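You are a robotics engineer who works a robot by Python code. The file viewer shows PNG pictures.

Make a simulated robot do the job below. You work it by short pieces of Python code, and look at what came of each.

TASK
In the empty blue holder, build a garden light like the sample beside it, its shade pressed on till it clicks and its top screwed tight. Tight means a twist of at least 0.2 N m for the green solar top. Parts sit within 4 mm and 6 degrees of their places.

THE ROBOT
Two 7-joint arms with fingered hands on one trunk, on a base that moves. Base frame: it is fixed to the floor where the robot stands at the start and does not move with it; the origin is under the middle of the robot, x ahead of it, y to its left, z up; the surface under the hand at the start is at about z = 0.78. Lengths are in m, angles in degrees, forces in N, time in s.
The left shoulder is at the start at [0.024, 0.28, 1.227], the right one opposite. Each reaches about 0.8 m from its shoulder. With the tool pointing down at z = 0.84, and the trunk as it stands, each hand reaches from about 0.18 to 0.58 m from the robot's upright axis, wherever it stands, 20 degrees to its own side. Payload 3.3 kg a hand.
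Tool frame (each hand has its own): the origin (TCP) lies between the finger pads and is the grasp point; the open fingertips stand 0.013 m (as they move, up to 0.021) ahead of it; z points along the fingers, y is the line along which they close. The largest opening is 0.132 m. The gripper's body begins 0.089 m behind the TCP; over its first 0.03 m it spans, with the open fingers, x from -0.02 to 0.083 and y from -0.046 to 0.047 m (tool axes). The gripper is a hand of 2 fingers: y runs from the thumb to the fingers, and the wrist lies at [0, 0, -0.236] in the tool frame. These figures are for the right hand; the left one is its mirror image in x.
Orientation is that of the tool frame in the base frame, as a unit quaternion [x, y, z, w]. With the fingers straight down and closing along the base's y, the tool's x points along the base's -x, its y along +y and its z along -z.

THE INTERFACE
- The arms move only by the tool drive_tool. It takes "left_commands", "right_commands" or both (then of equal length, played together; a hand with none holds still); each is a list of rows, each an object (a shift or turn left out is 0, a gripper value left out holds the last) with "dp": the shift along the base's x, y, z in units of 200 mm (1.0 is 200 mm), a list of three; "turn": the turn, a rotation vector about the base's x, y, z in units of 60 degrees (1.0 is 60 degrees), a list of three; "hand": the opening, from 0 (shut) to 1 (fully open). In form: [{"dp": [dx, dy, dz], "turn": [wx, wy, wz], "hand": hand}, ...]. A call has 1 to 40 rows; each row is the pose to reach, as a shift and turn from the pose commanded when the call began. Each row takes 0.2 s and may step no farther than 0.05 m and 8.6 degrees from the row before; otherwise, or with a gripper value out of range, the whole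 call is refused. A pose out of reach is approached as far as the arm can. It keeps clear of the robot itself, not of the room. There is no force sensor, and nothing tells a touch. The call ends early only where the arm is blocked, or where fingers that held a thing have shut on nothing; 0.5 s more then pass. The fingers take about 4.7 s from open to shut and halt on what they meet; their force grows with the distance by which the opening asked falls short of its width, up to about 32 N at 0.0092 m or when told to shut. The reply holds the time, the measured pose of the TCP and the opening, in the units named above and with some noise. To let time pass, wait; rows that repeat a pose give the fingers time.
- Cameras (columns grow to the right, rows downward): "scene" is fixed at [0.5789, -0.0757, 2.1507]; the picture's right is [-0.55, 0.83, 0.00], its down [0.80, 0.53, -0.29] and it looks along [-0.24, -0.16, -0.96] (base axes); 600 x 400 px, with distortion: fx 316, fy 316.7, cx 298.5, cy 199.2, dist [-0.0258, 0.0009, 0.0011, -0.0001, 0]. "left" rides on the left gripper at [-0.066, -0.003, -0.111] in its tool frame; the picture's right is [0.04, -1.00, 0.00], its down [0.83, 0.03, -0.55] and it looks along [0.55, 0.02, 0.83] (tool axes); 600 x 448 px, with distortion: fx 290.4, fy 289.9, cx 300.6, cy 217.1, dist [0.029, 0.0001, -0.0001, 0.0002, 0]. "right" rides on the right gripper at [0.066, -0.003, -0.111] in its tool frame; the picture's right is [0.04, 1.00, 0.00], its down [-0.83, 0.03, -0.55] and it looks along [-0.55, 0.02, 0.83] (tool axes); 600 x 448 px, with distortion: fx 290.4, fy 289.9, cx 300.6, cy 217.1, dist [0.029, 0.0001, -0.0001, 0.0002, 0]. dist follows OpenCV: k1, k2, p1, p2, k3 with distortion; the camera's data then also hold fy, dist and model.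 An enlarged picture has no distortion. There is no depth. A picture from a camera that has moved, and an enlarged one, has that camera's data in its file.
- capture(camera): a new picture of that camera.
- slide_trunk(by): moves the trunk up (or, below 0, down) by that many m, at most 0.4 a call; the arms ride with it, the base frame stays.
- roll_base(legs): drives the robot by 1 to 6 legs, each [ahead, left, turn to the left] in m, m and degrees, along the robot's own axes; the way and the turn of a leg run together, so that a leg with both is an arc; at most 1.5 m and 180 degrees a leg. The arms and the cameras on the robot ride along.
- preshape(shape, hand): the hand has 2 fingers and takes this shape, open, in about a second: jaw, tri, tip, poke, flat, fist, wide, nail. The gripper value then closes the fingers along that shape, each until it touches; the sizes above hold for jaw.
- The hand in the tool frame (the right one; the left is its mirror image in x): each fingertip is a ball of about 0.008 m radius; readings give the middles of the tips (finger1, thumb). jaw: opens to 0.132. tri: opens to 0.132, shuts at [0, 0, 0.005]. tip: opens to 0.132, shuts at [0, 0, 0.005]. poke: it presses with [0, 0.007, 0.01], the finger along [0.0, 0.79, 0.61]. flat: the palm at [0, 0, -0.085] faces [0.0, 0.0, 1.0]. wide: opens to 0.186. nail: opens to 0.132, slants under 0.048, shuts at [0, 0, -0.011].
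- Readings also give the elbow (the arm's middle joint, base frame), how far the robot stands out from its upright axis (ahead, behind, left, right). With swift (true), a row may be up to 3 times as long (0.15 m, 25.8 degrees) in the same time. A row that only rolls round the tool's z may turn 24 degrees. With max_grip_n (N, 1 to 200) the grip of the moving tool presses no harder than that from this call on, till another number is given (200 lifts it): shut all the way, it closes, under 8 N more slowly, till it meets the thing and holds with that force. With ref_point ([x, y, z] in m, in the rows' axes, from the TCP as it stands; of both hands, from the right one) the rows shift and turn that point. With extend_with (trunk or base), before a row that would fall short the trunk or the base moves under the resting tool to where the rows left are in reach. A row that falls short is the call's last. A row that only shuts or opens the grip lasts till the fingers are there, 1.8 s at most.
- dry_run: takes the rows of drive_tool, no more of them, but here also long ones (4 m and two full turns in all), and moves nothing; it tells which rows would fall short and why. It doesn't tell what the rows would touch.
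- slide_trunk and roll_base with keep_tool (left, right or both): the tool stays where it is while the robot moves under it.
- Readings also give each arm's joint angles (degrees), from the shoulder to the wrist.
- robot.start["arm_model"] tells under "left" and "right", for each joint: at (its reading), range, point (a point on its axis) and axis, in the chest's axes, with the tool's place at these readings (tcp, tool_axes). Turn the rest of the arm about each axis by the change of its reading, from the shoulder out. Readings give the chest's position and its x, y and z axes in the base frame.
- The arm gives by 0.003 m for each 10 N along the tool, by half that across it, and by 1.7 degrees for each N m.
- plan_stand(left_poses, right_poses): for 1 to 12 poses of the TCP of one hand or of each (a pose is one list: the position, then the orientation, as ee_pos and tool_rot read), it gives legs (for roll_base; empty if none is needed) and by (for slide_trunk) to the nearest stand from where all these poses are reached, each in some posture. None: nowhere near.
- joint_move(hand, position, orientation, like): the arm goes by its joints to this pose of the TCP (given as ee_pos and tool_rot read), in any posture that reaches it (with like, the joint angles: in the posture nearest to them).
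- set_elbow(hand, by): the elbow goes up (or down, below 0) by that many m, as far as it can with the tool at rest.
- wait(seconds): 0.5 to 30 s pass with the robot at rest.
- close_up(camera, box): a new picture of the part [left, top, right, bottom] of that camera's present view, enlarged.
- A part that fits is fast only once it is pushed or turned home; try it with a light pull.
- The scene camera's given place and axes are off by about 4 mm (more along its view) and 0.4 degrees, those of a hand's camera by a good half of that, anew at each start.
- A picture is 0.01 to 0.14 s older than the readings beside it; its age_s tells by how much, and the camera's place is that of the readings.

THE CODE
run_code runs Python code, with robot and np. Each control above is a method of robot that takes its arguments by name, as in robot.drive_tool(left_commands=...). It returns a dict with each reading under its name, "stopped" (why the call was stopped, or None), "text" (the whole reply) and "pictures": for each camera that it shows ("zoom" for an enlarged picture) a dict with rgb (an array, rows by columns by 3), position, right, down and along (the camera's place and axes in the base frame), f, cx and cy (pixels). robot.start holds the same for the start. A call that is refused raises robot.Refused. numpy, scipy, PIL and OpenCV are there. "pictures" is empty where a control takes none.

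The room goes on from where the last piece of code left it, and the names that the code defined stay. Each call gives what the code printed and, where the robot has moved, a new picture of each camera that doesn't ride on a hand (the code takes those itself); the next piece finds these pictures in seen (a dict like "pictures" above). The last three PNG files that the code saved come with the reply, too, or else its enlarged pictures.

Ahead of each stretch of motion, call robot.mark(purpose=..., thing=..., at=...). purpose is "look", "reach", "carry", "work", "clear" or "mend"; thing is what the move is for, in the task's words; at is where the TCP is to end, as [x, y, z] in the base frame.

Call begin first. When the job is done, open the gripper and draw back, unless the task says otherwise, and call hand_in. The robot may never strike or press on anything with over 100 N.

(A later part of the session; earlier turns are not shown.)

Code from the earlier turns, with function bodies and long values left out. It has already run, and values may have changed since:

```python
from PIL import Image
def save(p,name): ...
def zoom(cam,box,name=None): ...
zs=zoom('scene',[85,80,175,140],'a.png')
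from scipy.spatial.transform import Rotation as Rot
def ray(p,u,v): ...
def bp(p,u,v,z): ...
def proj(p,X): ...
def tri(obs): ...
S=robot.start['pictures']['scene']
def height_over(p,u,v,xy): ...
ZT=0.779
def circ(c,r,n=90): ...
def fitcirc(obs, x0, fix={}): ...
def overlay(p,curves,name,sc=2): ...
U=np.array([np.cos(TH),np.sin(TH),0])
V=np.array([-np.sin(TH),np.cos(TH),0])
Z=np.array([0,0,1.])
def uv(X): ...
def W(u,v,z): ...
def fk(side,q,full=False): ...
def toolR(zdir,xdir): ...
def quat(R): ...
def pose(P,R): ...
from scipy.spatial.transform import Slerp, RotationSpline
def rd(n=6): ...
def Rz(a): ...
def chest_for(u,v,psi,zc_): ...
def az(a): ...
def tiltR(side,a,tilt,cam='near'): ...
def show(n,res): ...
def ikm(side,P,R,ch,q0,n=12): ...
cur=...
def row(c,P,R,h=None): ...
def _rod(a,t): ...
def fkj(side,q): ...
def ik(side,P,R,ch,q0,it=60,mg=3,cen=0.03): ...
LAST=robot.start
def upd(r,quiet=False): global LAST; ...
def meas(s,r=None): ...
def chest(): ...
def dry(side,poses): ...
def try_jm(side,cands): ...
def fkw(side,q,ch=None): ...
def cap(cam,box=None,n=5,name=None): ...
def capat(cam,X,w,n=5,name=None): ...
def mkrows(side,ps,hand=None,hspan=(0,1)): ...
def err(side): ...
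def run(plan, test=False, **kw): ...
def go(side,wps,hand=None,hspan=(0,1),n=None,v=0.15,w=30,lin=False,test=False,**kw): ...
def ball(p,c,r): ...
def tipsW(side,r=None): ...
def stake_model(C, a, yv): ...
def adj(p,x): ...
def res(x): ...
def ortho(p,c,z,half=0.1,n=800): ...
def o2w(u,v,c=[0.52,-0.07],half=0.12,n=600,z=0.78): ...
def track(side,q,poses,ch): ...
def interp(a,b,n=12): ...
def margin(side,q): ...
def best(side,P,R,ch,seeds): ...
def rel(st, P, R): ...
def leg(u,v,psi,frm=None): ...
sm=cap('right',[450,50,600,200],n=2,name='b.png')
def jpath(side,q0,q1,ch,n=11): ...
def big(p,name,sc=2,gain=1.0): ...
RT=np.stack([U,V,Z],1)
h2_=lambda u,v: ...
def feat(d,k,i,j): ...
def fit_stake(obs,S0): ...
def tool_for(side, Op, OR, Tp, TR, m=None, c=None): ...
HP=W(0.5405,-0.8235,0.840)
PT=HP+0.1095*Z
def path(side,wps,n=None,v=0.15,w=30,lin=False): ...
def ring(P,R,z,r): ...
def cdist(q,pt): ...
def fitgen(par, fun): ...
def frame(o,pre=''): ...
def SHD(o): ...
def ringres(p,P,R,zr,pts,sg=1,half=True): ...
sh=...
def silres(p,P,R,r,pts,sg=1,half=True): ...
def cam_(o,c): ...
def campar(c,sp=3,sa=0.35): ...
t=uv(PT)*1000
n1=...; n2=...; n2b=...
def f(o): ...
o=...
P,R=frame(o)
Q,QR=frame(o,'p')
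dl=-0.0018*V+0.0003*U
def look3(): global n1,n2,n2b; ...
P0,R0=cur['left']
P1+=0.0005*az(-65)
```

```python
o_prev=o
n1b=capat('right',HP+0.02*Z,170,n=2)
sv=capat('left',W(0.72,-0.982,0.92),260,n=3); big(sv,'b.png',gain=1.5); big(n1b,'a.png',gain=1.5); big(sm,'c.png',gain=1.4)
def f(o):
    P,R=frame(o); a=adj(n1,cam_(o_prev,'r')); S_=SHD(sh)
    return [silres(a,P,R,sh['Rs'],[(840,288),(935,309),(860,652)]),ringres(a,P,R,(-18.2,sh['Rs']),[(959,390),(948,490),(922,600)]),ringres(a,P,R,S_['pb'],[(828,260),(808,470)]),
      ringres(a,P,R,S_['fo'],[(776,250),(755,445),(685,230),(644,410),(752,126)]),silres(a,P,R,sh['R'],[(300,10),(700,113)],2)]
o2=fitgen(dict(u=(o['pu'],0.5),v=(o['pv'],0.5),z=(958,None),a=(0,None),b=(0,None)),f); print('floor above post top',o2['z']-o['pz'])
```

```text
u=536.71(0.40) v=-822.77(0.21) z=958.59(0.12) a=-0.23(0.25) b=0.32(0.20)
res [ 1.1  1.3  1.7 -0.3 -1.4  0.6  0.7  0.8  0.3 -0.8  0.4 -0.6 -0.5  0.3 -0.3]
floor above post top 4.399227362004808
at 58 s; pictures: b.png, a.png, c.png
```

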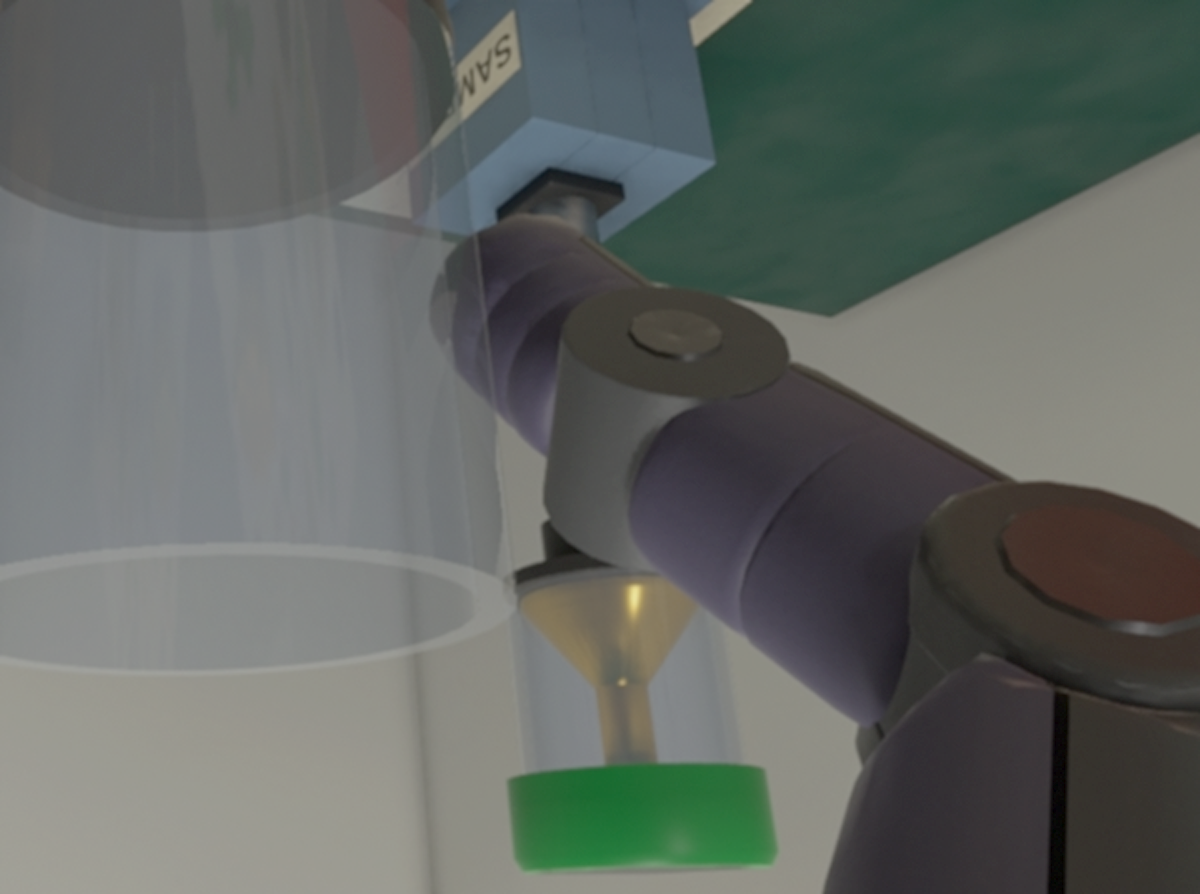

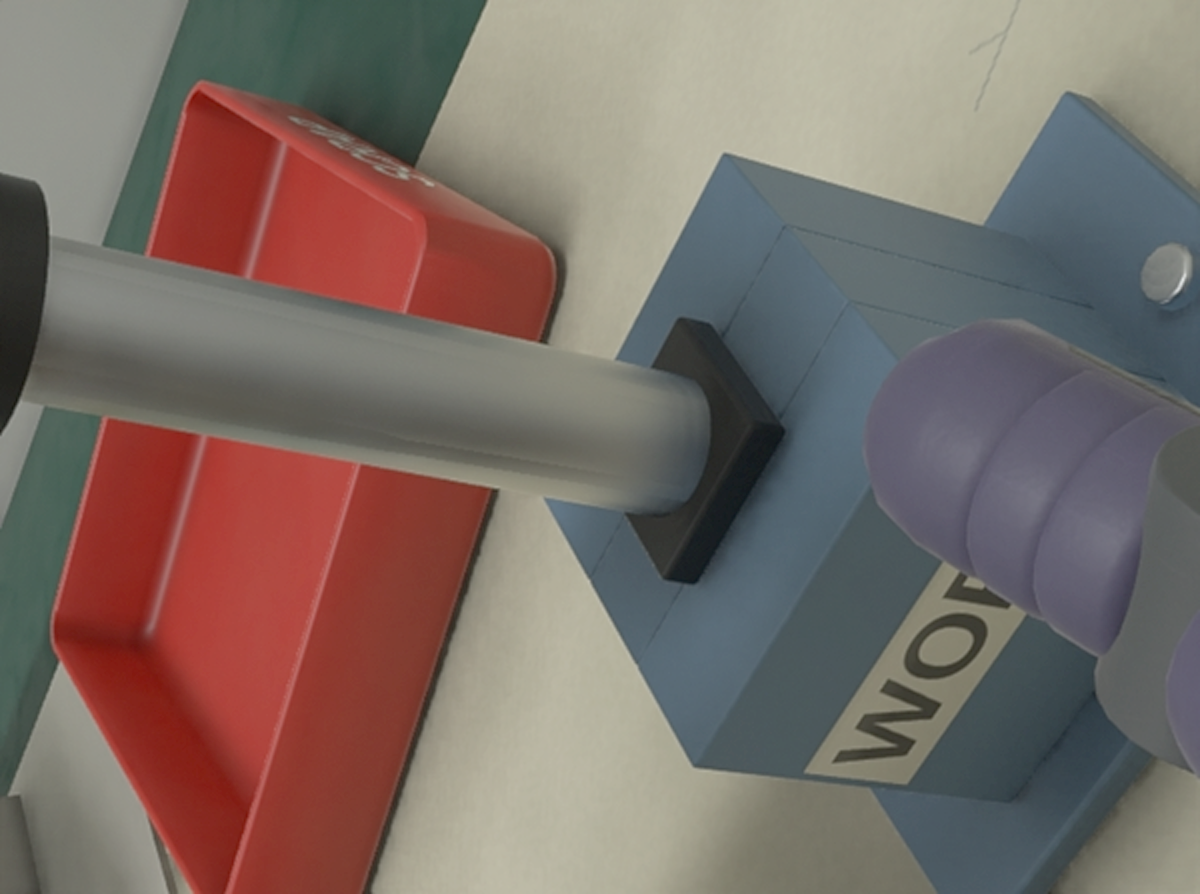

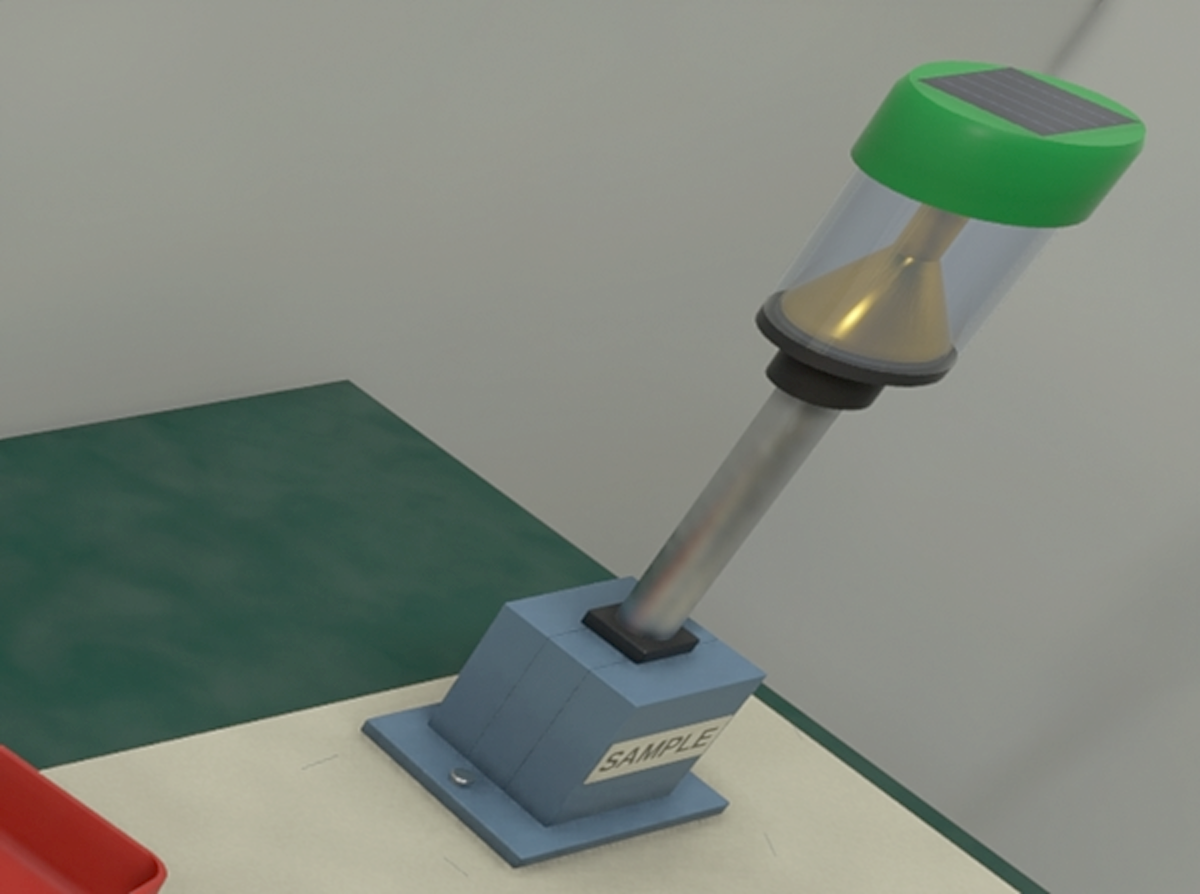

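```python
def ptres(p,P,R,items,sg=1):
    return [(proj(p,P+R@np.array(x)/1000)[0]-h2_(*q))/sg for x,q in items]
def f(o):
    P,R=frame(o); a=adj(sm,cam_(o,'r')); b=adj(sv,cam_(o,'l')); hb=29.9
    return ptres(a,P,R,[((hb,hb,0),(507,602)),((-hb,hb,0),(638,707)),((-hb,-hb,0),(766,676)),((hb,-hb,0),(632,576))])+ptres(b,P,R,[((-hb,hb,0),(535,117)),((hb,hb,0),(715,162))])+[
     ringres(a,P,R,(o['fl']-3.9,26.2),[(756,322),(830,373),(915,387)]),ringres(a,P,R,(o['fl']-18.2,14.75),[(766,372),(845,409)]),ringres(a,P,R,(o['cb'],o['Rc']),[(851,153),(930,205),(1045,227)]),ringres(a,P,R,(o['ct'],o['Rt']),[(911,74),(1143,130),(1040,142),(1020,68)]),
     ringres(b,P,R,(o['fl']-3.9,26.2),[(513,573),(560,557)]),ringres(b,P,R,(o['fl'],26.2),[(560,573),(610,568)]),ringres(b,P,R,(o['cb'],o['Rc']),[(640,764),(560,770),(720,763)]),silres(b,P,R,o['Rc'],[(509,800),(513,850),(768,790),(776,845)])]
sa=fitgen(dict(u=(722,None),v=(-982,None),z=(843,None),c=(0,2),fl=(114,None),cb=(157,5),Rc=(30,2),ct=(180,5),Rt=(28.3,2),**campar('r',4),**campar('l',0)),f)
def f(o):
    P,R=frame(o); a=adj(n1b,cam_(o,'r')); b=adj(n1,cam_(o,'r')); hb=29.9; S0=P+RT@np.array([o['du'],o['dv'],o['fl']])/1000
    return ptres(a,P,R,[((hb,-hb,0),(725,153)),((-hb,hb,0),(696,767)),((9.4,-hb,0),(785,227)),((-9.4,-hb,0),(848,301)),((9.4,hb,0),(590,577)),((-9.4,hb,0),(639,663))])+[
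      silres(b,S0,R,sh['Rs'],[(840,288),(935,309),(860,652)]),ringres(b,S0,R,(-18.2,sh['Rs']),[(959,390),(948,490),(922,600)]),ringres(b,S0,R,(0,26.2),[(776,250),(755,445),(685,230),(644,410),(752,126)])]
o3=fitgen(dict(u=(540,None),v=(-823,None),z=(840,None),c=(0,2),fl=(114,None),du=(0,1),dv=(0,1),**campar('r',0)),f)
pbox=[180,130,310,227]
u_,v_=proj(robot.capture(camera='right')['pictures']['right'],PT-0.01*Z)[0]; pbox=[u_-50,v_-37,u_+50,v_+37]
u_,v_=proj(robot.capture(camera='right')['pictures']['right'],HP)[0]; cbox=[u_-50,v_-37,u_+50,v_+37]
def two(): return np.hstack([cap('right',pbox,n=2)['rgb'],cap('right',cbox,n=2)['rgb']])
A=two()
P1=cur['left'][0]-0.004*Z-0.0012*az(-65)
r=go('left',[(P1,R0)],n=3,lin=True)
B=two(); Image.fromarray(np.vstack([A,B])).save('a.png')
n2=cap('left',[220,20,400,154],n=2); n2b=cap('left',[220,170,400,304],n=2);Image.fromarray((255*(np.hstack([n2['rgb'],n2b['rgb']])/255.)**(1/1.5)).astype(np.uint8)).save('b.png')
```

```text
u=720.29(2.12) v=-988.35(2.45) z=846.01(2.21) c=-0.34(0.51) fl=115.22(0.75) cb=158.32(1.09) Rc=29.63(0.34) ct=179.62(1.19) Rt=27.67(0.39) r0=0.07(2.92) r1=-3.32(2.86) r2=2.14(2.73) r3=-0.24(0.22) r4=0.12(0.13) r5=-0.00(0.26) l3=-0.81(0.27) l4=-0.11(0.18) l5=0.03(0.32)
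res [-1.3  0.9 -0.6  0.1  1.  -0.3 -0.3  0.1  0.3  0.9 -0.3  0.1  1.   2.   1.5  1.   0.6 -0.9 -1.9 -1.8 -0.3 -0.5  0.9  1.4 -1.6 -0.9 -0.9 -1.6 -3.
 -0.8 -0.3  1.   1.3  0.6  0.3]
u=544.05(0.96) v=-823.68(1.34) z=842.82(0.89) c=-0.55(0.45) fl=115.37(0.45) du=-0.17(0.73) dv=-0.37(0.48) r3=0.17(0.19) r4=-0.30(0.16) r5=0.02(0.34)
res [-0.3 -0.7 -0.8 -0.7  0.3 -0.5  0.   0.4  1.1  1.1 -0.2  0.4  1.1  1.3  1.4 -0.2 -1.2  0.8  0.4 -0.5  0.1 -1.1 -0.8]
left [ 0.5401 -0.8243  0.9806] w 0.0455 q [112.5, 13.7, -97.2, 82.6, -60.9, -1.1, 37.3]
right [ 0.439  -0.875   0.9392] w 0.0595 q [90.5, 31.9, -118.0, 125.0, 17.9, -61.3, -114.1]
base [ 0.0415 -0.5879] -30.1 chest z 1.1287 t 58.4
left err mm/deg [ 1.4151 -1.424   7.1   ] [-0.6255 -0.3224 -0.0763] tips [[0.0004, 0.0307, 0.0041], [-0.0001, -0.0299, 0.0039]]
at 58 s; pictures: scene, a.png, b.png
```

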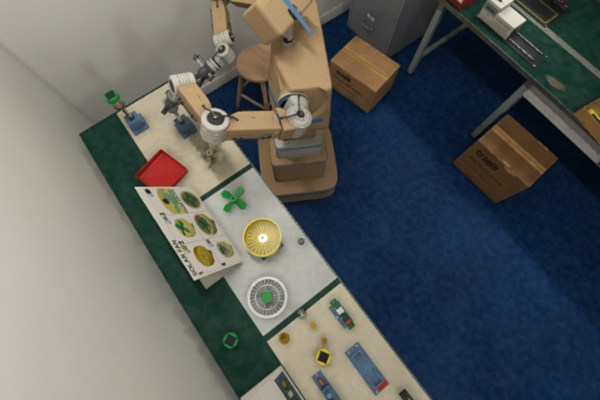

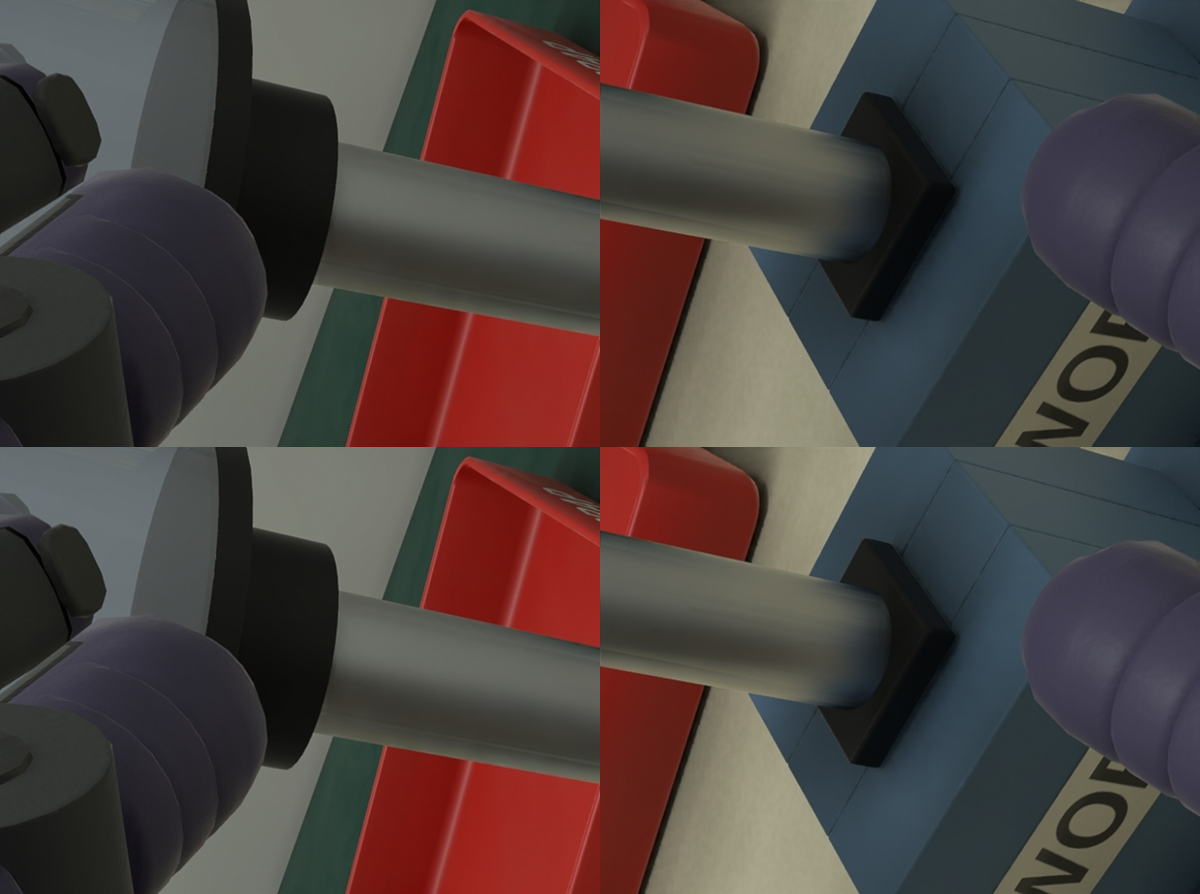

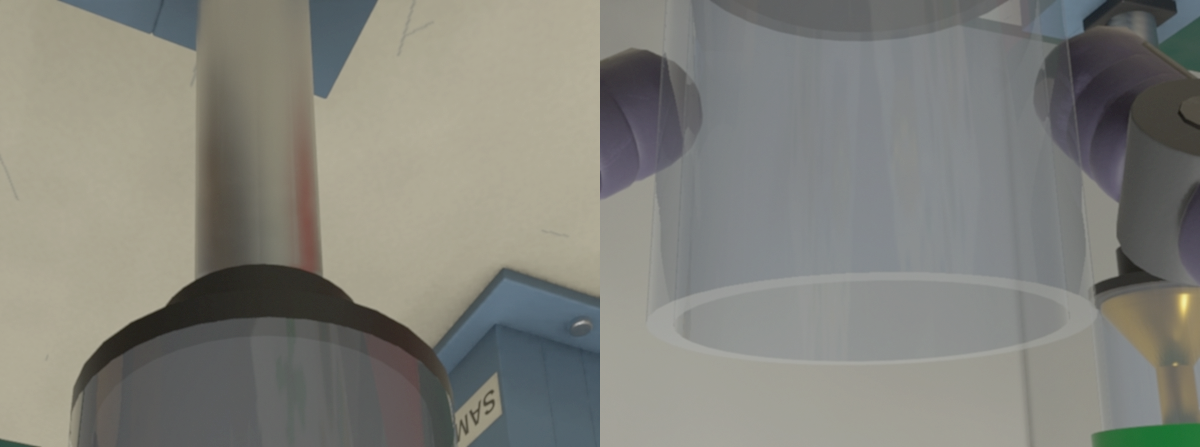

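```python
PN=W(0.5392,-0.8238,0.9825)
robot.mark(purpose='work',thing='shade',at=(PN+0.003*Z).tolist())
r=go('left',[(PN+0.003*Z,R0)],n=5)
C=two(); Image.fromarray(np.vstack([B,C])).save('a.png')
```

```text
left [ 0.5396 -0.8247  0.983 ] w 0.0457 q [113.1, 13.2, -96.9, 81.6, -61.9, 0.2, 37.1]
right [ 0.4395 -0.8752  0.9394] w 0.0595 q [90.6, 32.0, -118.0, 125.3, 18.0, -61.6, -114.3]
base [ 0.0415 -0.5879] -30.1 chest z 1.129 t 59.7
left err mm/deg [ 0.3511 -0.8885 -2.5   ] [-0.0108  0.2054 -0.0737] tips [[0.0004, 0.0307, 0.0041], [0.0001, -0.0289, 0.0038]]
at 60 s; pictures: scene, a.png
```

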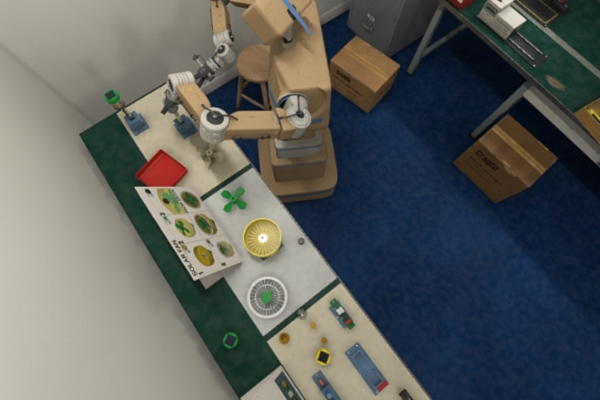

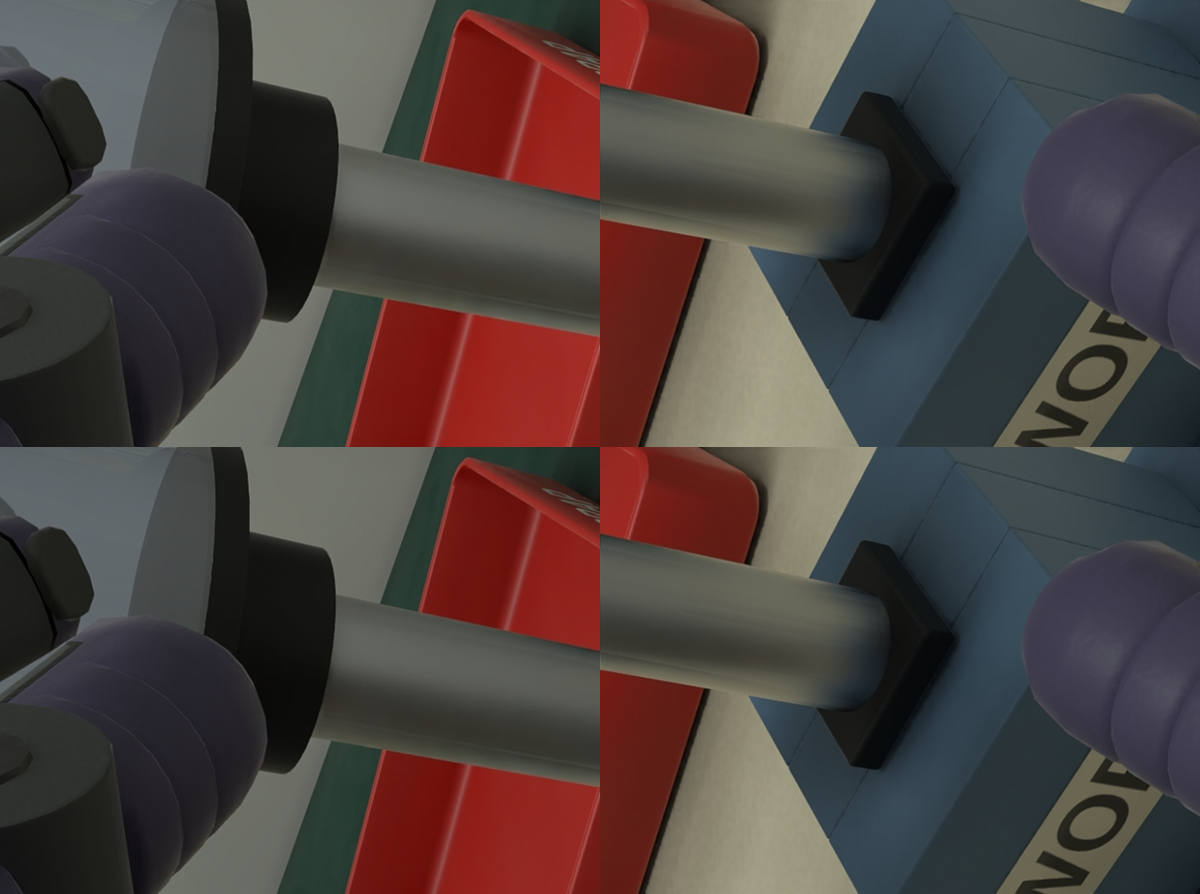

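```python
r=go('left',[(PN+0.006*Z,R0)],n=3)
D=two(); Image.fromarray(np.vstack([C,D])).save('a.png')
```

```text
left [ 0.5387 -0.8249  0.9873] w 0.0457 q [113.4, 13.2, -96.7, 81.5, -62.2, 0.5, 37.1]
right [ 0.4395 -0.8751  0.9394] w 0.0595 q [90.6, 31.9, -118.0, 125.3, 18.1, -61.6, -114.4]
base [ 0.0415 -0.5879] -30.1 chest z 1.129 t 60.5
left err mm/deg [-0.5295 -1.0993 -1.2   ] [-0.0108  0.2054 -0.0737] tips [[0.0004, 0.0307, 0.0041], [0.0001, -0.0289, 0.0038]]
at 61 s; pictures: scene, a.png
```

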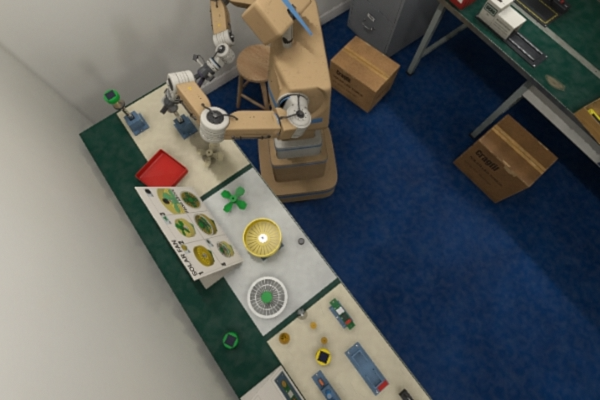

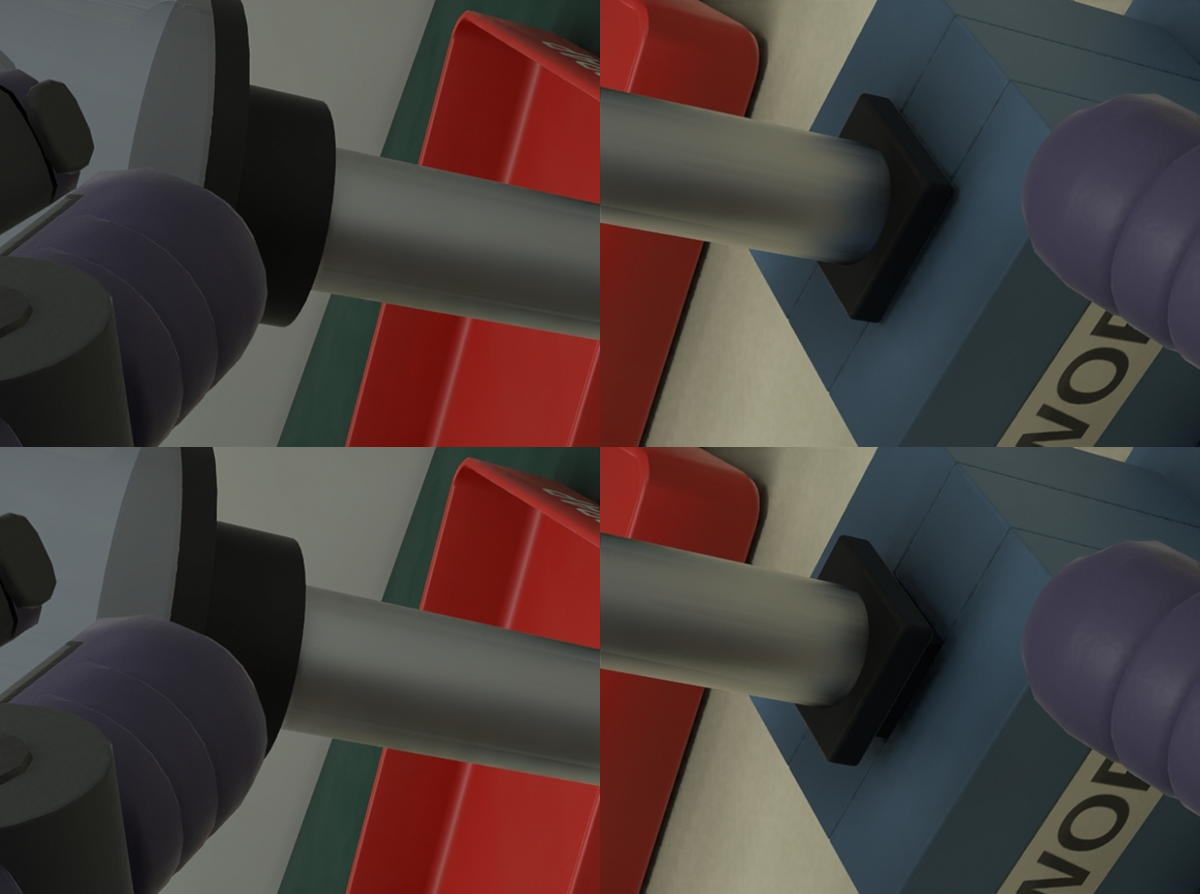

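```python
robot.mark(purpose='work',thing='shade',at=PN.tolist())
r=go('left',[(PN-0.0015*Z,R0)],n=4)
robot.mark(purpose='clear',thing='shade',at=(PN-R0[:,2]*0.08).tolist())
r=run({'left':([cur['left']],0.078)})
E=two(); Image.fromarray(np.vstack([B,E])).save('a.png')
for q in [(20,50),(80,110)]:
    o_,d_=ray(S,*q); print('wall corner',uv(o_+d_*(-1.56-o_@V)/(d_@V)))
o_,d_=ray(zs,30,262); print('wall corner',uv(o_+d_*(-1.56-o_@V)/(d_@V)))
c2z=zoom('scene',[220,330,325,400],'b.png')
print(uv(bp(S,281,365,ZT)))
CO=W(0.7153,0.2237,0.82); GT=W(0.890,0.100,0.795)
def vertR(side,camaz): return toolR(-Z,az(camaz)*(1 if side=='right' else -1))
qL=np.array(LAST['left_joint angles']);qR=np.array(LAST['right_joint angles'])
for st in [(0.12,-0.08,-30,1.13),(0.12,-0.12,-35,1.13),(0.13,-0.03,-20,1.13)]:
    for h in [0.12,0]: show(('cone',st,h),ik('left',CO+h*Z,vertR('left',180),chest_for(*st),qL))
for st in [(0.138,0.12,65,1.13),(0.145,0.10,70,1.13)]:
    for h in [0.12,0]: show(('top',st,h),ik('right',GT+h*Z,vertR('right',-90),chest_for(*st),[100,50,-125,66,-66,20,-50]))
for st in [(0.12,-0.6,-42,1.32),(0.13,-0.62,-35,1.32)]:
    for h in [1.07,1.01]: show(('cone in',st,h),ik('left',W(0.54,-0.823,h),vertR('left',120),chest_for(*st),qL))
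for st in [(0.14,-0.62,-8,1.32),(0.15,-0.63,-15,1.32)]:
    for h in [1.05,1.01]: show(('top on',st,h),ik('right',W(0.54,-0.823,h),vertR('right',20),chest_for(*st),[100,10,-115,66,-66,20,-150]))
```

```text
left [ 0.5386 -0.824   0.9816] w 0.0457 q [112.7, 13.5, -96.8, 82.2, -61.7, -0.4, 37.2]
right [ 0.4393 -0.875   0.9395] w 0.0595 q [90.6, 31.9, -118.0, 125.3, 18.1, -61.5, -114.4]
base [ 0.0415 -0.5879] -30.1 chest z 1.1291 t 61.5
left err mm/deg [-0.5521 -0.1509  0.6   ] [-0.2098  0.0146 -0.1261] tips [[0.0004, 0.0307, 0.0041], [0.0001, -0.0289, 0.0038]]
left [ 0.5386 -0.8249  0.9805] w 0.077 q [112.6, 13.5, -96.9, 82.2, -61.7, -0.5, 37.2]
right [ 0.4391 -0.8749  0.9392] w 0.0595 q [90.6, 31.9, -118.1, 125.4, 18.3, -61.6, -114.5]
base [ 0.0415 -0.5879] -30.1 chest z 1.129 t 62.7
left err mm/deg [-0.6236 -1.1332 -0.5   ] [-0.0354  0.0599 -0.2052] tips [[0.0004, 0.0469, 0.0052], [0.0003, -0.0474, 0.0036]]
wall corner [ 0.9711 -1.56    0.9539]
wall corner [ 1.0018 -1.56    0.466 ]
wall corner [ 1.0144 -1.56    0.361 ]
[0.7825 0.2938 0.779 ]
('cone', (0.12, -0.08, -30, 1.13), 0.12) [ 138.   59. -144.   76.  -81.   24.   39.] 19.2 [0.5139 0.2934 1.2352]
('cone', (0.12, -0.08, -30, 1.13), 0) [ 106.   66. -116.   72.  -80.    9.   36.] 0.1 [0.5306 0.3011 1.1553]
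('cone', (0.12, -0.12, -35, 1.13), 0.12) [ 133.   64. -144.   63.  -81.   23.   27.] 73.7 [0.5242 0.2728 1.1946]
('cone', (0.12, -0.12, -35, 1.13), 0) [ 126.   78. -138.   76.  -79.   10.   30.] 0.0 [0.5241 0.2819 1.1588]
('cone', (0.13, -0.03, -20, 1.13), 0.12) [ 122.   34. -134.   60.  -81.   35.   39.] 0.2 [0.512  0.2835 1.2441]
('cone', (0.13, -0.03, -20, 1.13), 0) [ 101.   40. -116.   60.  -77.   16.   40.] 0.0 [0.5294 0.3021 1.1601]
('top', (0.138, 0.12, 65, 1.13), 0.12) [ 128.   63. -144.   45.  -81.   26.  -49.] 63.3 [ 0.6846 -0.0258  1.1905]
('top', (0.138, 0.12, 65, 1.13), 0) [ 103.   67. -132.   42.  -71.   26.  -48.] 0.0 [0.6948 0.0353 1.1391]
('top', (0.145, 0.1, 70, 1.13), 0.12) [ 138.   75. -144.   54.  -81.   13.  -45.] 70.8 [0.7017 0.0497 1.1937]
('top', (0.145, 0.1, 70, 1.13), 0) [ 109.   78. -130.   51.  -75.   17.  -46.] 0.1 [0.709  0.0119 1.1396]
('cone in', (0.12, -0.6, -42, 1.32), 1.07) [ 107.   -0. -109.   61.  -81.   23.   42.] 0.1 [ 0.5177 -0.6179  1.3898]
('cone in', (0.12, -0.6, -42, 1.32), 1.01) [  99.    0. -111.   61.  -76.   17.   43.] 0.0 [ 0.5231 -0.6219  1.3521]
('cone in', (0.13, -0.62, -35, 1.32), 1.07) [ 107.   -8. -111.   55.  -80.   26.   38.] 0.0 [ 0.4971 -0.6198  1.3884]
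('cone in', (0.13, -0.62, -35, 1.32), 1.01) [  99.   -8. -112.   55.  -75.   20.   39.] 0.0 [ 0.5031 -0.6231  1.3505]
('top on', (0.14, -0.62, -8, 1.32), 1.05) [ 107.   11. -110.   84.  -75.   18. -135.] 0.0 [ 0.4005 -0.9687  1.3929]
('top on', (0.14, -0.62, -8, 1.32), 1.01) [ 102.   10. -111.   83.  -72.   13. -136.] 0.0 [ 0.4062 -0.9679  1.367 ]
('top on', (0.15, -0.63, -15, 1.32), 1.05) [ 107.   -1. -111.   74.  -74.   21. -141.] 0.0 [ 0.3815 -0.9507  1.3916]
('top on', (0.15, -0.63, -15, 1.32), 1.01) [ 102.   -1. -113.   72.  -71.   17. -141.] 0.0 [ 0.3869 -0.9503  1.3656]
at 63 s; pictures: scene, a.png, b.png
```

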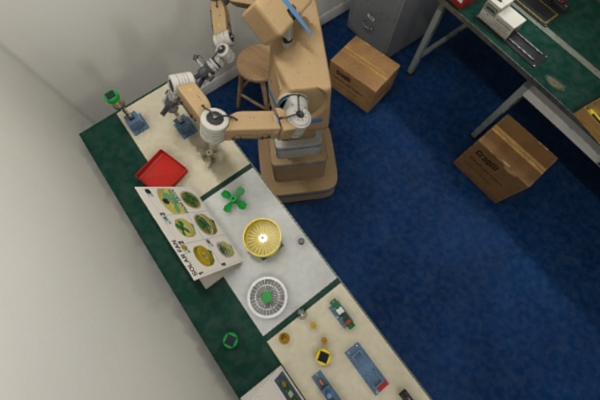

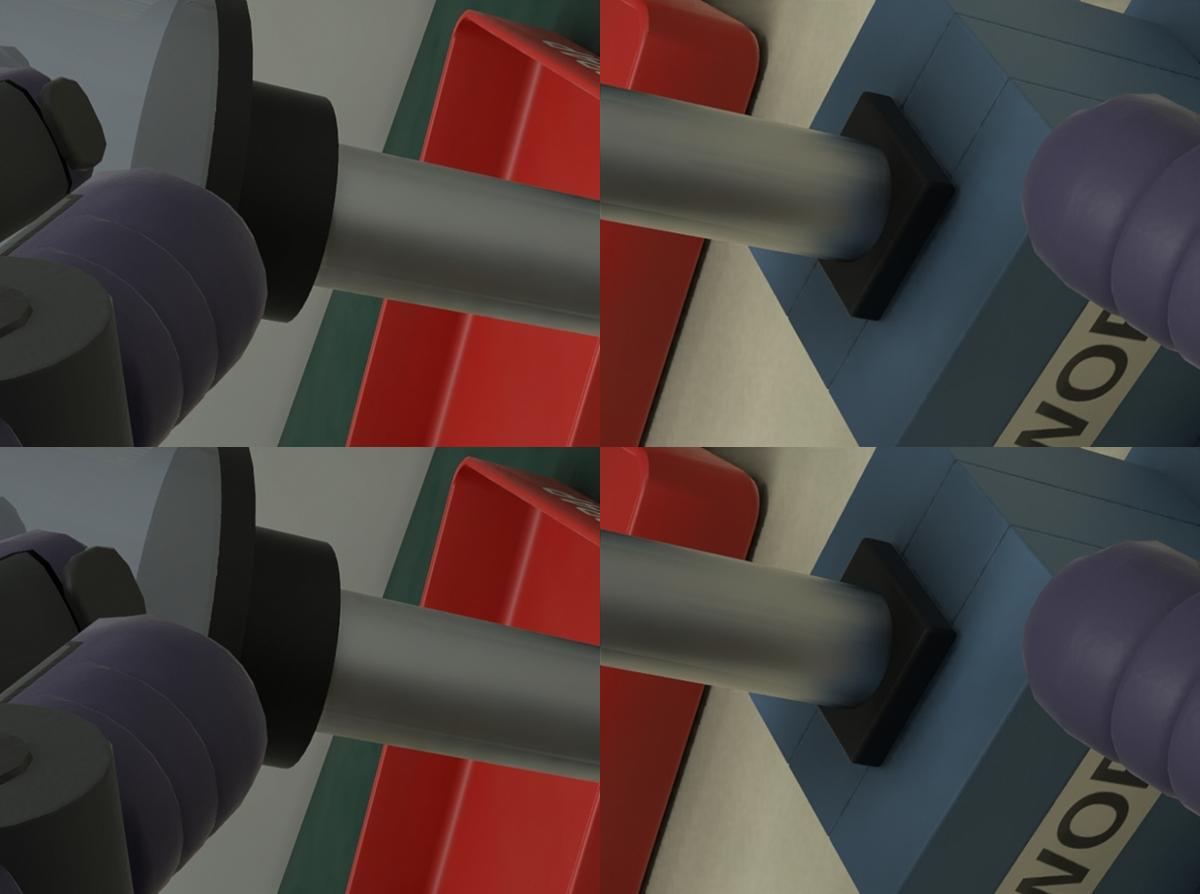

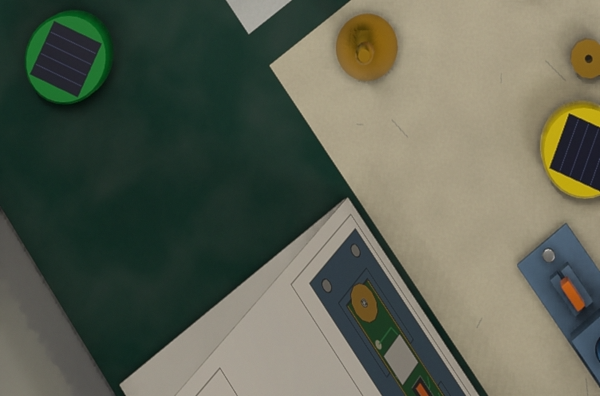

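```python
ZTR=1.25
for h in [0.12,0]:
    show(('cone',h),ik('left',CO+h*Z,vertR('left',180),chest_for(0.12,-0.06,-28,ZTR),qL))
    a=ik('right',GT+h*Z,vertR('right',-120),chest_for(0.145,0.12,70,ZTR),[90,50,-125,66,-66,20,-50]);show(('top',h),a)
show('cone in',ik('left',W(0.54,-0.823,1.07),vertR('left',120),chest_for(0.13,-0.62,-35,ZTR),qL))
show('top on',ik('right',W(0.54,-0.823,1.05),vertR('right',20),chest_for(0.15,-0.63,-15,ZTR),[100,10,-115,66,-66,20,-150]))
if a[1]<1:
    robot.mark(purpose='clear',thing='shade',at=(PN+0.12*Z).tolist())
    r=upd(robot.slide_trunk(by=0.12))
    for s_ in cur: cur[s_]=(cur[s_][0]+0.12*Z,cur[s_][1]); print(err(s_))
    l6=capat('left',W(0.54,-0.823,0.98),260,n=2,name='a.png'); s7=capat('scene',W(0.54,-0.823,0.92),100,n=2,name='b.png')
```

```text
('cone', 0.12) [ 104.   60. -116.   71.  -79.   11.   39.] 0.1 [0.533  0.307  1.2781]
('top', 0.12) [ 105.   81. -121.   50.  -78.   12.  -20.] 0.1 [0.7078 0.0158 1.2532]
('cone', 0) [  84.   54. -116.   61.  -60.   11.   38.] 0.2 [0.5428 0.2836 1.2162]
('top', 0) [  70.   71. -118.   42.  -49.   28.   -7.] 0.0 [0.7042 0.0535 1.1952]
cone in [ 118.  -11. -118.   53.  -80.   41.   37.] 0.0 [ 0.4726 -0.6189  1.3668]
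top on [ 116.   -2. -109.   72.  -80.   30. -143.] 0.2 [ 0.3681 -0.9431  1.3646]
left [ 0.5394 -0.8237  1.0979] w 0.0772 q [99.4, 12.2, -77.5, 75.4, -75.2, -11.3, 26.5]
right [ 0.4403 -0.8741  1.0588] w 0.0595 q [67.7, 35.8, -92.3, 123.7, 7.7, -59.3, -127.2]
base [ 0.0415 -0.5879] -30.1 chest z 1.2502 t 64.7
(array([ 0.2006,  0.1201, -3.1   ]), array([ 0.0626,  0.2928, -0.1775]))
(array([ 0.3299,  0.8791, -1.2   ]), array([-0.1429,  0.4599, -0.2042]))
at 65 s; pictures: scene, a.png, b.png
```

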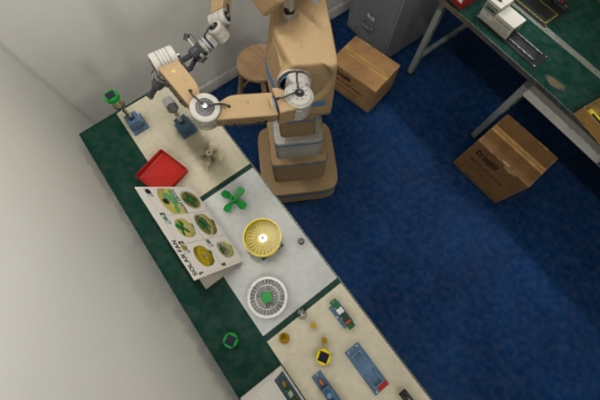

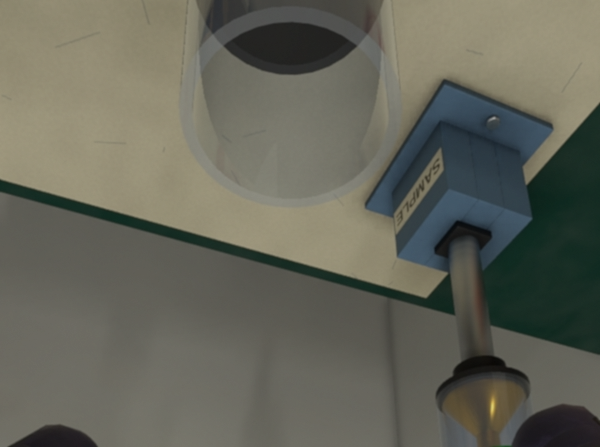

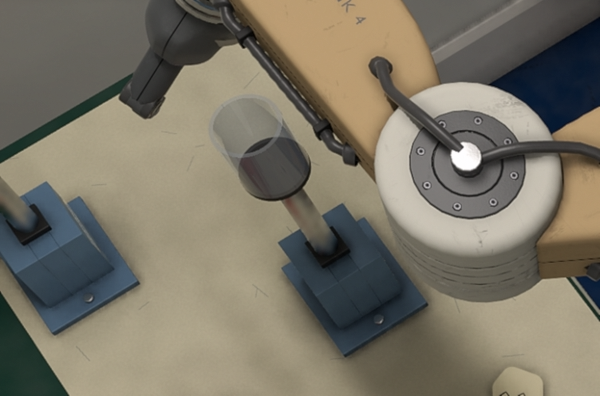

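```python
STD=(0.12,-0.06,-28,1.25); STF=(0.145,0.12,70,1.25)
RCO=vertR('left',170); RGT=vertR('right',-65)
lt=rel(STD,W(0.67,0.17,0.98),RCO); rt=rel(STF,W(0.66,0.21,1.0),RGT); print(uv(lt[0]),uv(rt[0]))
pr_=path('right',[rt],v=0.2,w=34); n=len(pr_)
mid=(W(0.555,-0.68,1.08),Slerp([0,1],Rot.from_matrix([cur['left'][1],lt[1]]))(0.33).as_matrix())
pl_=path('left',[mid,lt],n=n); print(n,len(pl_))
robot.mark(purpose='reach',thing='gold reflector cone',at=CO.tolist())
r=run({'right':(pr_,0.085),'left':(pl_,0.03)})
if r and not r['stopped']:
    r=upd(robot.roll_base(legs=[leg(*STD[:3])]))
    for s_ in cur: cur[s_]=meas(s_)
    g1=cap('left',n=2,name='a.png'); g1z=capat('left',W(0.7153,0.2237,0.80),110,n=2); big(g1z,'b.png',gain=1.3)
```

```text
[ 0.5996 -0.3782  0.9802] [ 0.0398 -1.1107  1.0002]
20 20
DRY: ['right hand would fall short: row 8, 9, 10, 11, 12, 13, 14, 15, 16, 17, 18, 19, 20 (row 8: joint 3, 4 at its end (1 is at the shoulder); short by 0.028 m and 7.0 degrees; another posture of the arm reaches the last pose; with extend_with the robot looks for a place from which the rows are in reach)'] 20
at 65 s; pictures: scene
```

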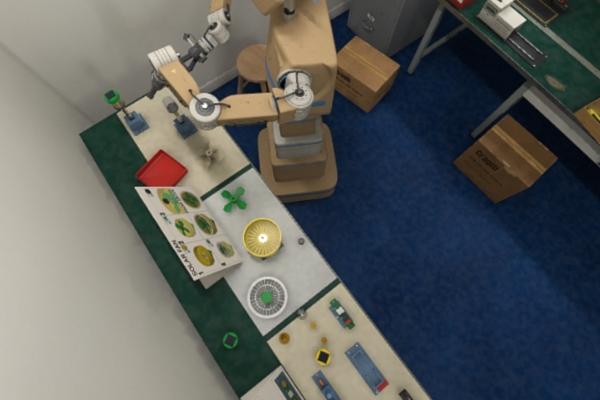

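```python
rt=rel(STF,W(0.66,0.33,1.0),RGT); print(uv(rt[0]))
sl=Slerp([0,1],Rot.from_matrix([cur['right'][1],rt[1]]))
pr_=path('right',[(W(0.36,-1.04,1.02),sl(0.55).as_matrix()),rt],v=0.2,w=34); n=len(pr_)
pl_=path('left',[mid,lt],n=n); print(n,len(pl_))
show('model',track('right',np.array(LAST['right_joint angles']),pr_,chest()))
print(dry('right',pr_+[rel(STF,GT+0.08*Z,RGT),rel(STF,GT-0.003*Z,RGT)]))
print(dry('left',pl_+[rel(STD,CO+0.06*Z,RCO),rel(STD,CO,RCO)]))
r=run({'right':(pr_,0.085),'left':(pl_,0.03)},test=True)
```

```text
[ 0.1579 -1.1317  1.0002]
20 20
model [ 120.   55. -121.  101.  -80.   15.   -3.] 0.0 [-0.0443 -1.1204  1.3295]
every row is in reach
every row is in reach
DRY: ['every row is in reach'] 20
at 65 s; pictures: scene
```

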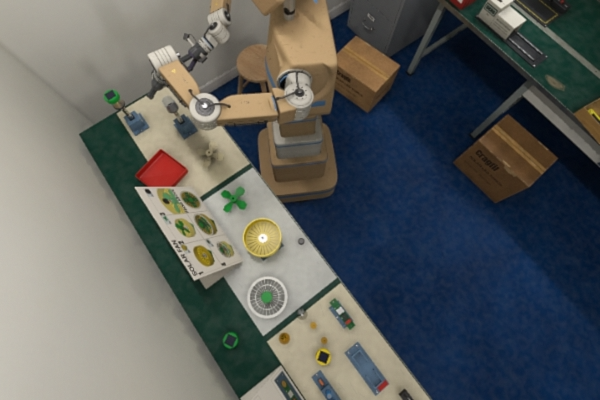

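```python
robot.mark(purpose='reach',thing='gold reflector cone',at=CO.tolist())
r=run({'right':(pr_,0.085),'left':(pl_,0.03)})
if r and not r['stopped']:
    r=upd(robot.roll_base(legs=[leg(*STD[:3])]))
    for s_ in cur: cur[s_]=meas(s_)
    g1=cap('left',n=2,name='a.png'); g1z=capat('left',W(0.7153,0.2237,0.80),110,n=2); big(g1z,'b.png',gain=1.3)
```

```text
left [ 0.5994 -0.3767  0.9773] w 0.029 q [120.7, 58.5, -127.7, 93.9, -77.3, 14.3, 49.7]
right [ 0.1593 -1.1313  0.9993] w 0.0847 q [124.4, 53.9, -127.3, 102.1, -76.8, 16.8, -1.4]
base [ 0.0415 -0.5879] -30.1 chest z 1.2485 t 69.9
right err mm/deg [ 1.4081  0.4371 -0.9   ] [ 0.253  -0.041   0.0852] tips [[-0.0004, 0.0506, 0.0046], [0.0, -0.0506, 0.0054]]
left err mm/deg [-0.2031  1.4583 -2.9   ] [-0.0154  0.2286 -0.3684] tips [[0.0011, 0.0236, 0.0055], [0.0006, -0.0248, 0.0046]]
left [0.6751 0.1667 0.9775] w 0.029 q [120.6, 58.5, -127.7, 93.8, -77.3, 14.4, 49.7]
right [ 0.2574 -0.597   0.9986] w 0.0851 q [124.4, 54.0, -127.3, 102.2, -76.9, 16.7, -1.3]
base [ 0.1222 -0.0588] -28.5 chest z 1.2482 t 73.3
at 73 s; pictures: scene, a.png, b.png
```

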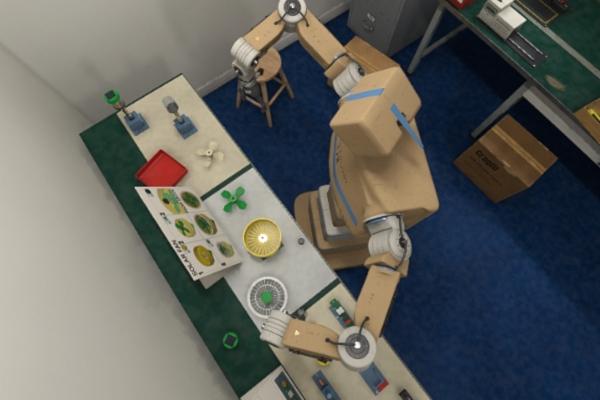

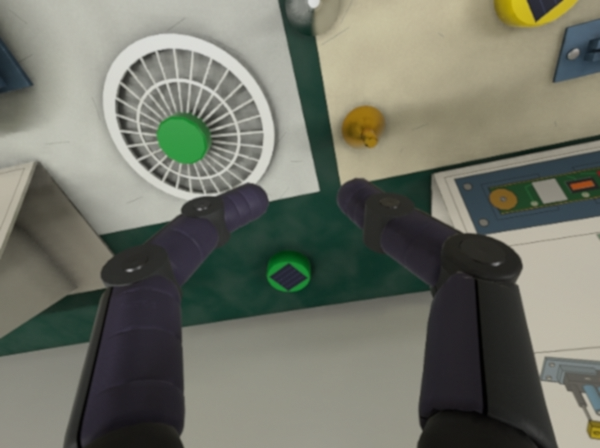

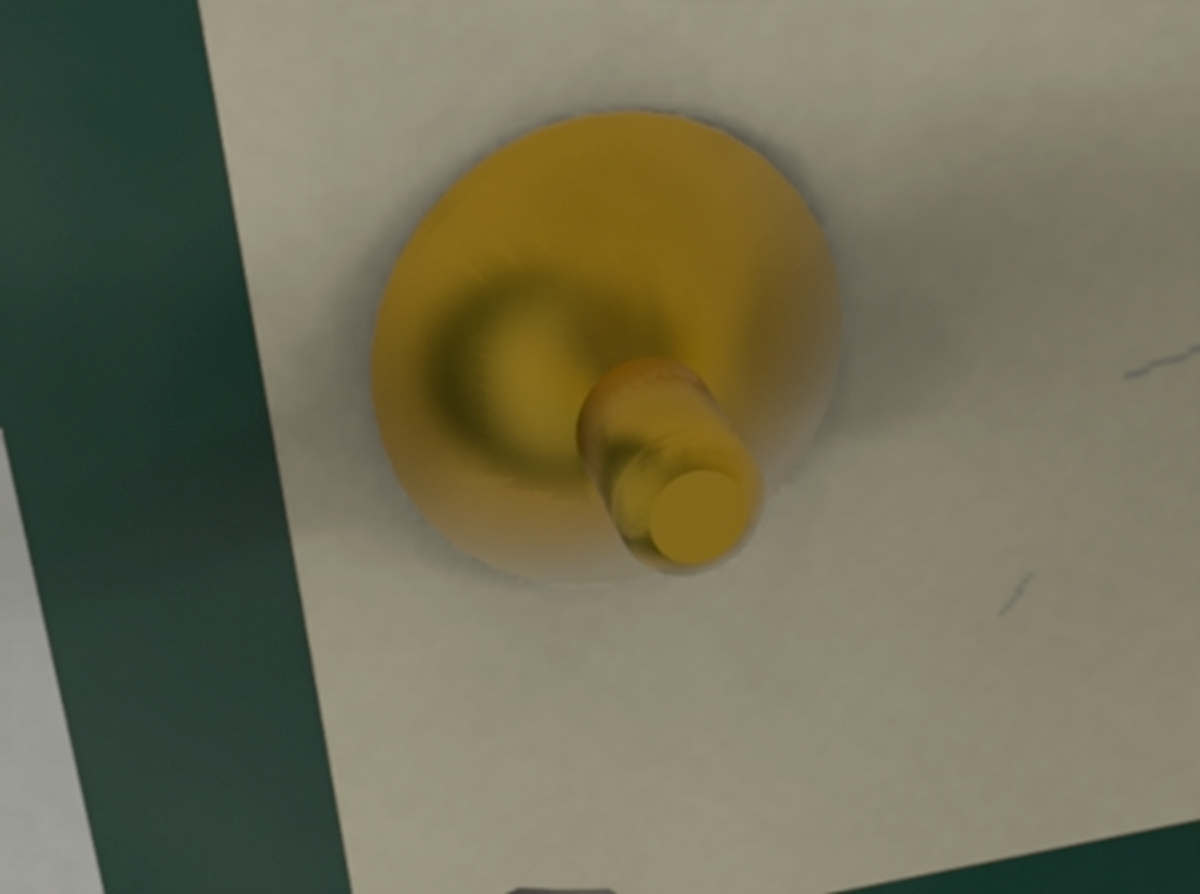

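```python
def f(o):
    P,R=frame(o); a=adj(g1z,cam_(o,'l'))
    return [ringres(a,P,R,(0,o['Rb']),[(371,365),(630,110),(840,320),(585,584),(450,187),(780,172),(430,523)]),ringres(a,P,R,(o['h'],o['rt']),[(651,520),(746,514),(702,470),(695,564)]),silres(a,P,R,o['rs'],[(590,476),(612,518),(730,425)]),ringres(a,P,R,(o['hn'],o['rs']),[(576,430),(650,355),(597,381)])]
oc=fitgen(dict(u=(715,None),v=(224,None),z=(780,0.5),Rb=(22,None),h=(46,None),rt=(3.5,None),rs=(5.5,None),hn=(25,None),**campar('l',0,0.25)),f)
CB=frame(oc)[0]
r=go('left',[(CB+(0.046+0.025)*Z,RCO)],v=0.12)
g2=capat('left',CB+0.035*Z,200,n=3); big(g2,'a.png',gain=1.3)
g2s=capat('scene',CB+0.035*Z,50,n=2,name='b.png')
```

```text
u=713.63(1.44) v=226.84(1.00) z=780.00(0.50) Rb=22.92(0.10) h=46.32(0.57) rt=4.09(0.09) rs=6.26(0.12) hn=20.99(0.66) l3=-0.12(0.14) l4=0.06(0.25) l5=0.00(0.25)
res [-1.1  0.9 -0.3  1.1  0.5 -0.6 -0.5 -0.1 -0.5  0.2  0.4  0.2  0.3 -0.3 -0.4  0.5 -0.3]
left [0.7138 0.2293 0.8496] w 0.029 q [94.8, 58.9, -124.5, 71.5, -60.6, 11.2, 33.2]
right [ 0.2575 -0.5962  0.9994] w 0.0851 q [124.3, 54.1, -127.3, 102.3, -76.7, 16.5, -1.3]
base [ 0.1223 -0.0592] -28.5 chest z 1.2504 t 75.3
left err mm/deg [ 0.2123  2.4217 -1.4   ] [ 0.0196 -0.2283 -0.2178] tips [[0.0011, 0.0236, 0.0055], [0.0006, -0.0248, 0.0046]]
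at 75 s; pictures: scene, a.png, b.png
```

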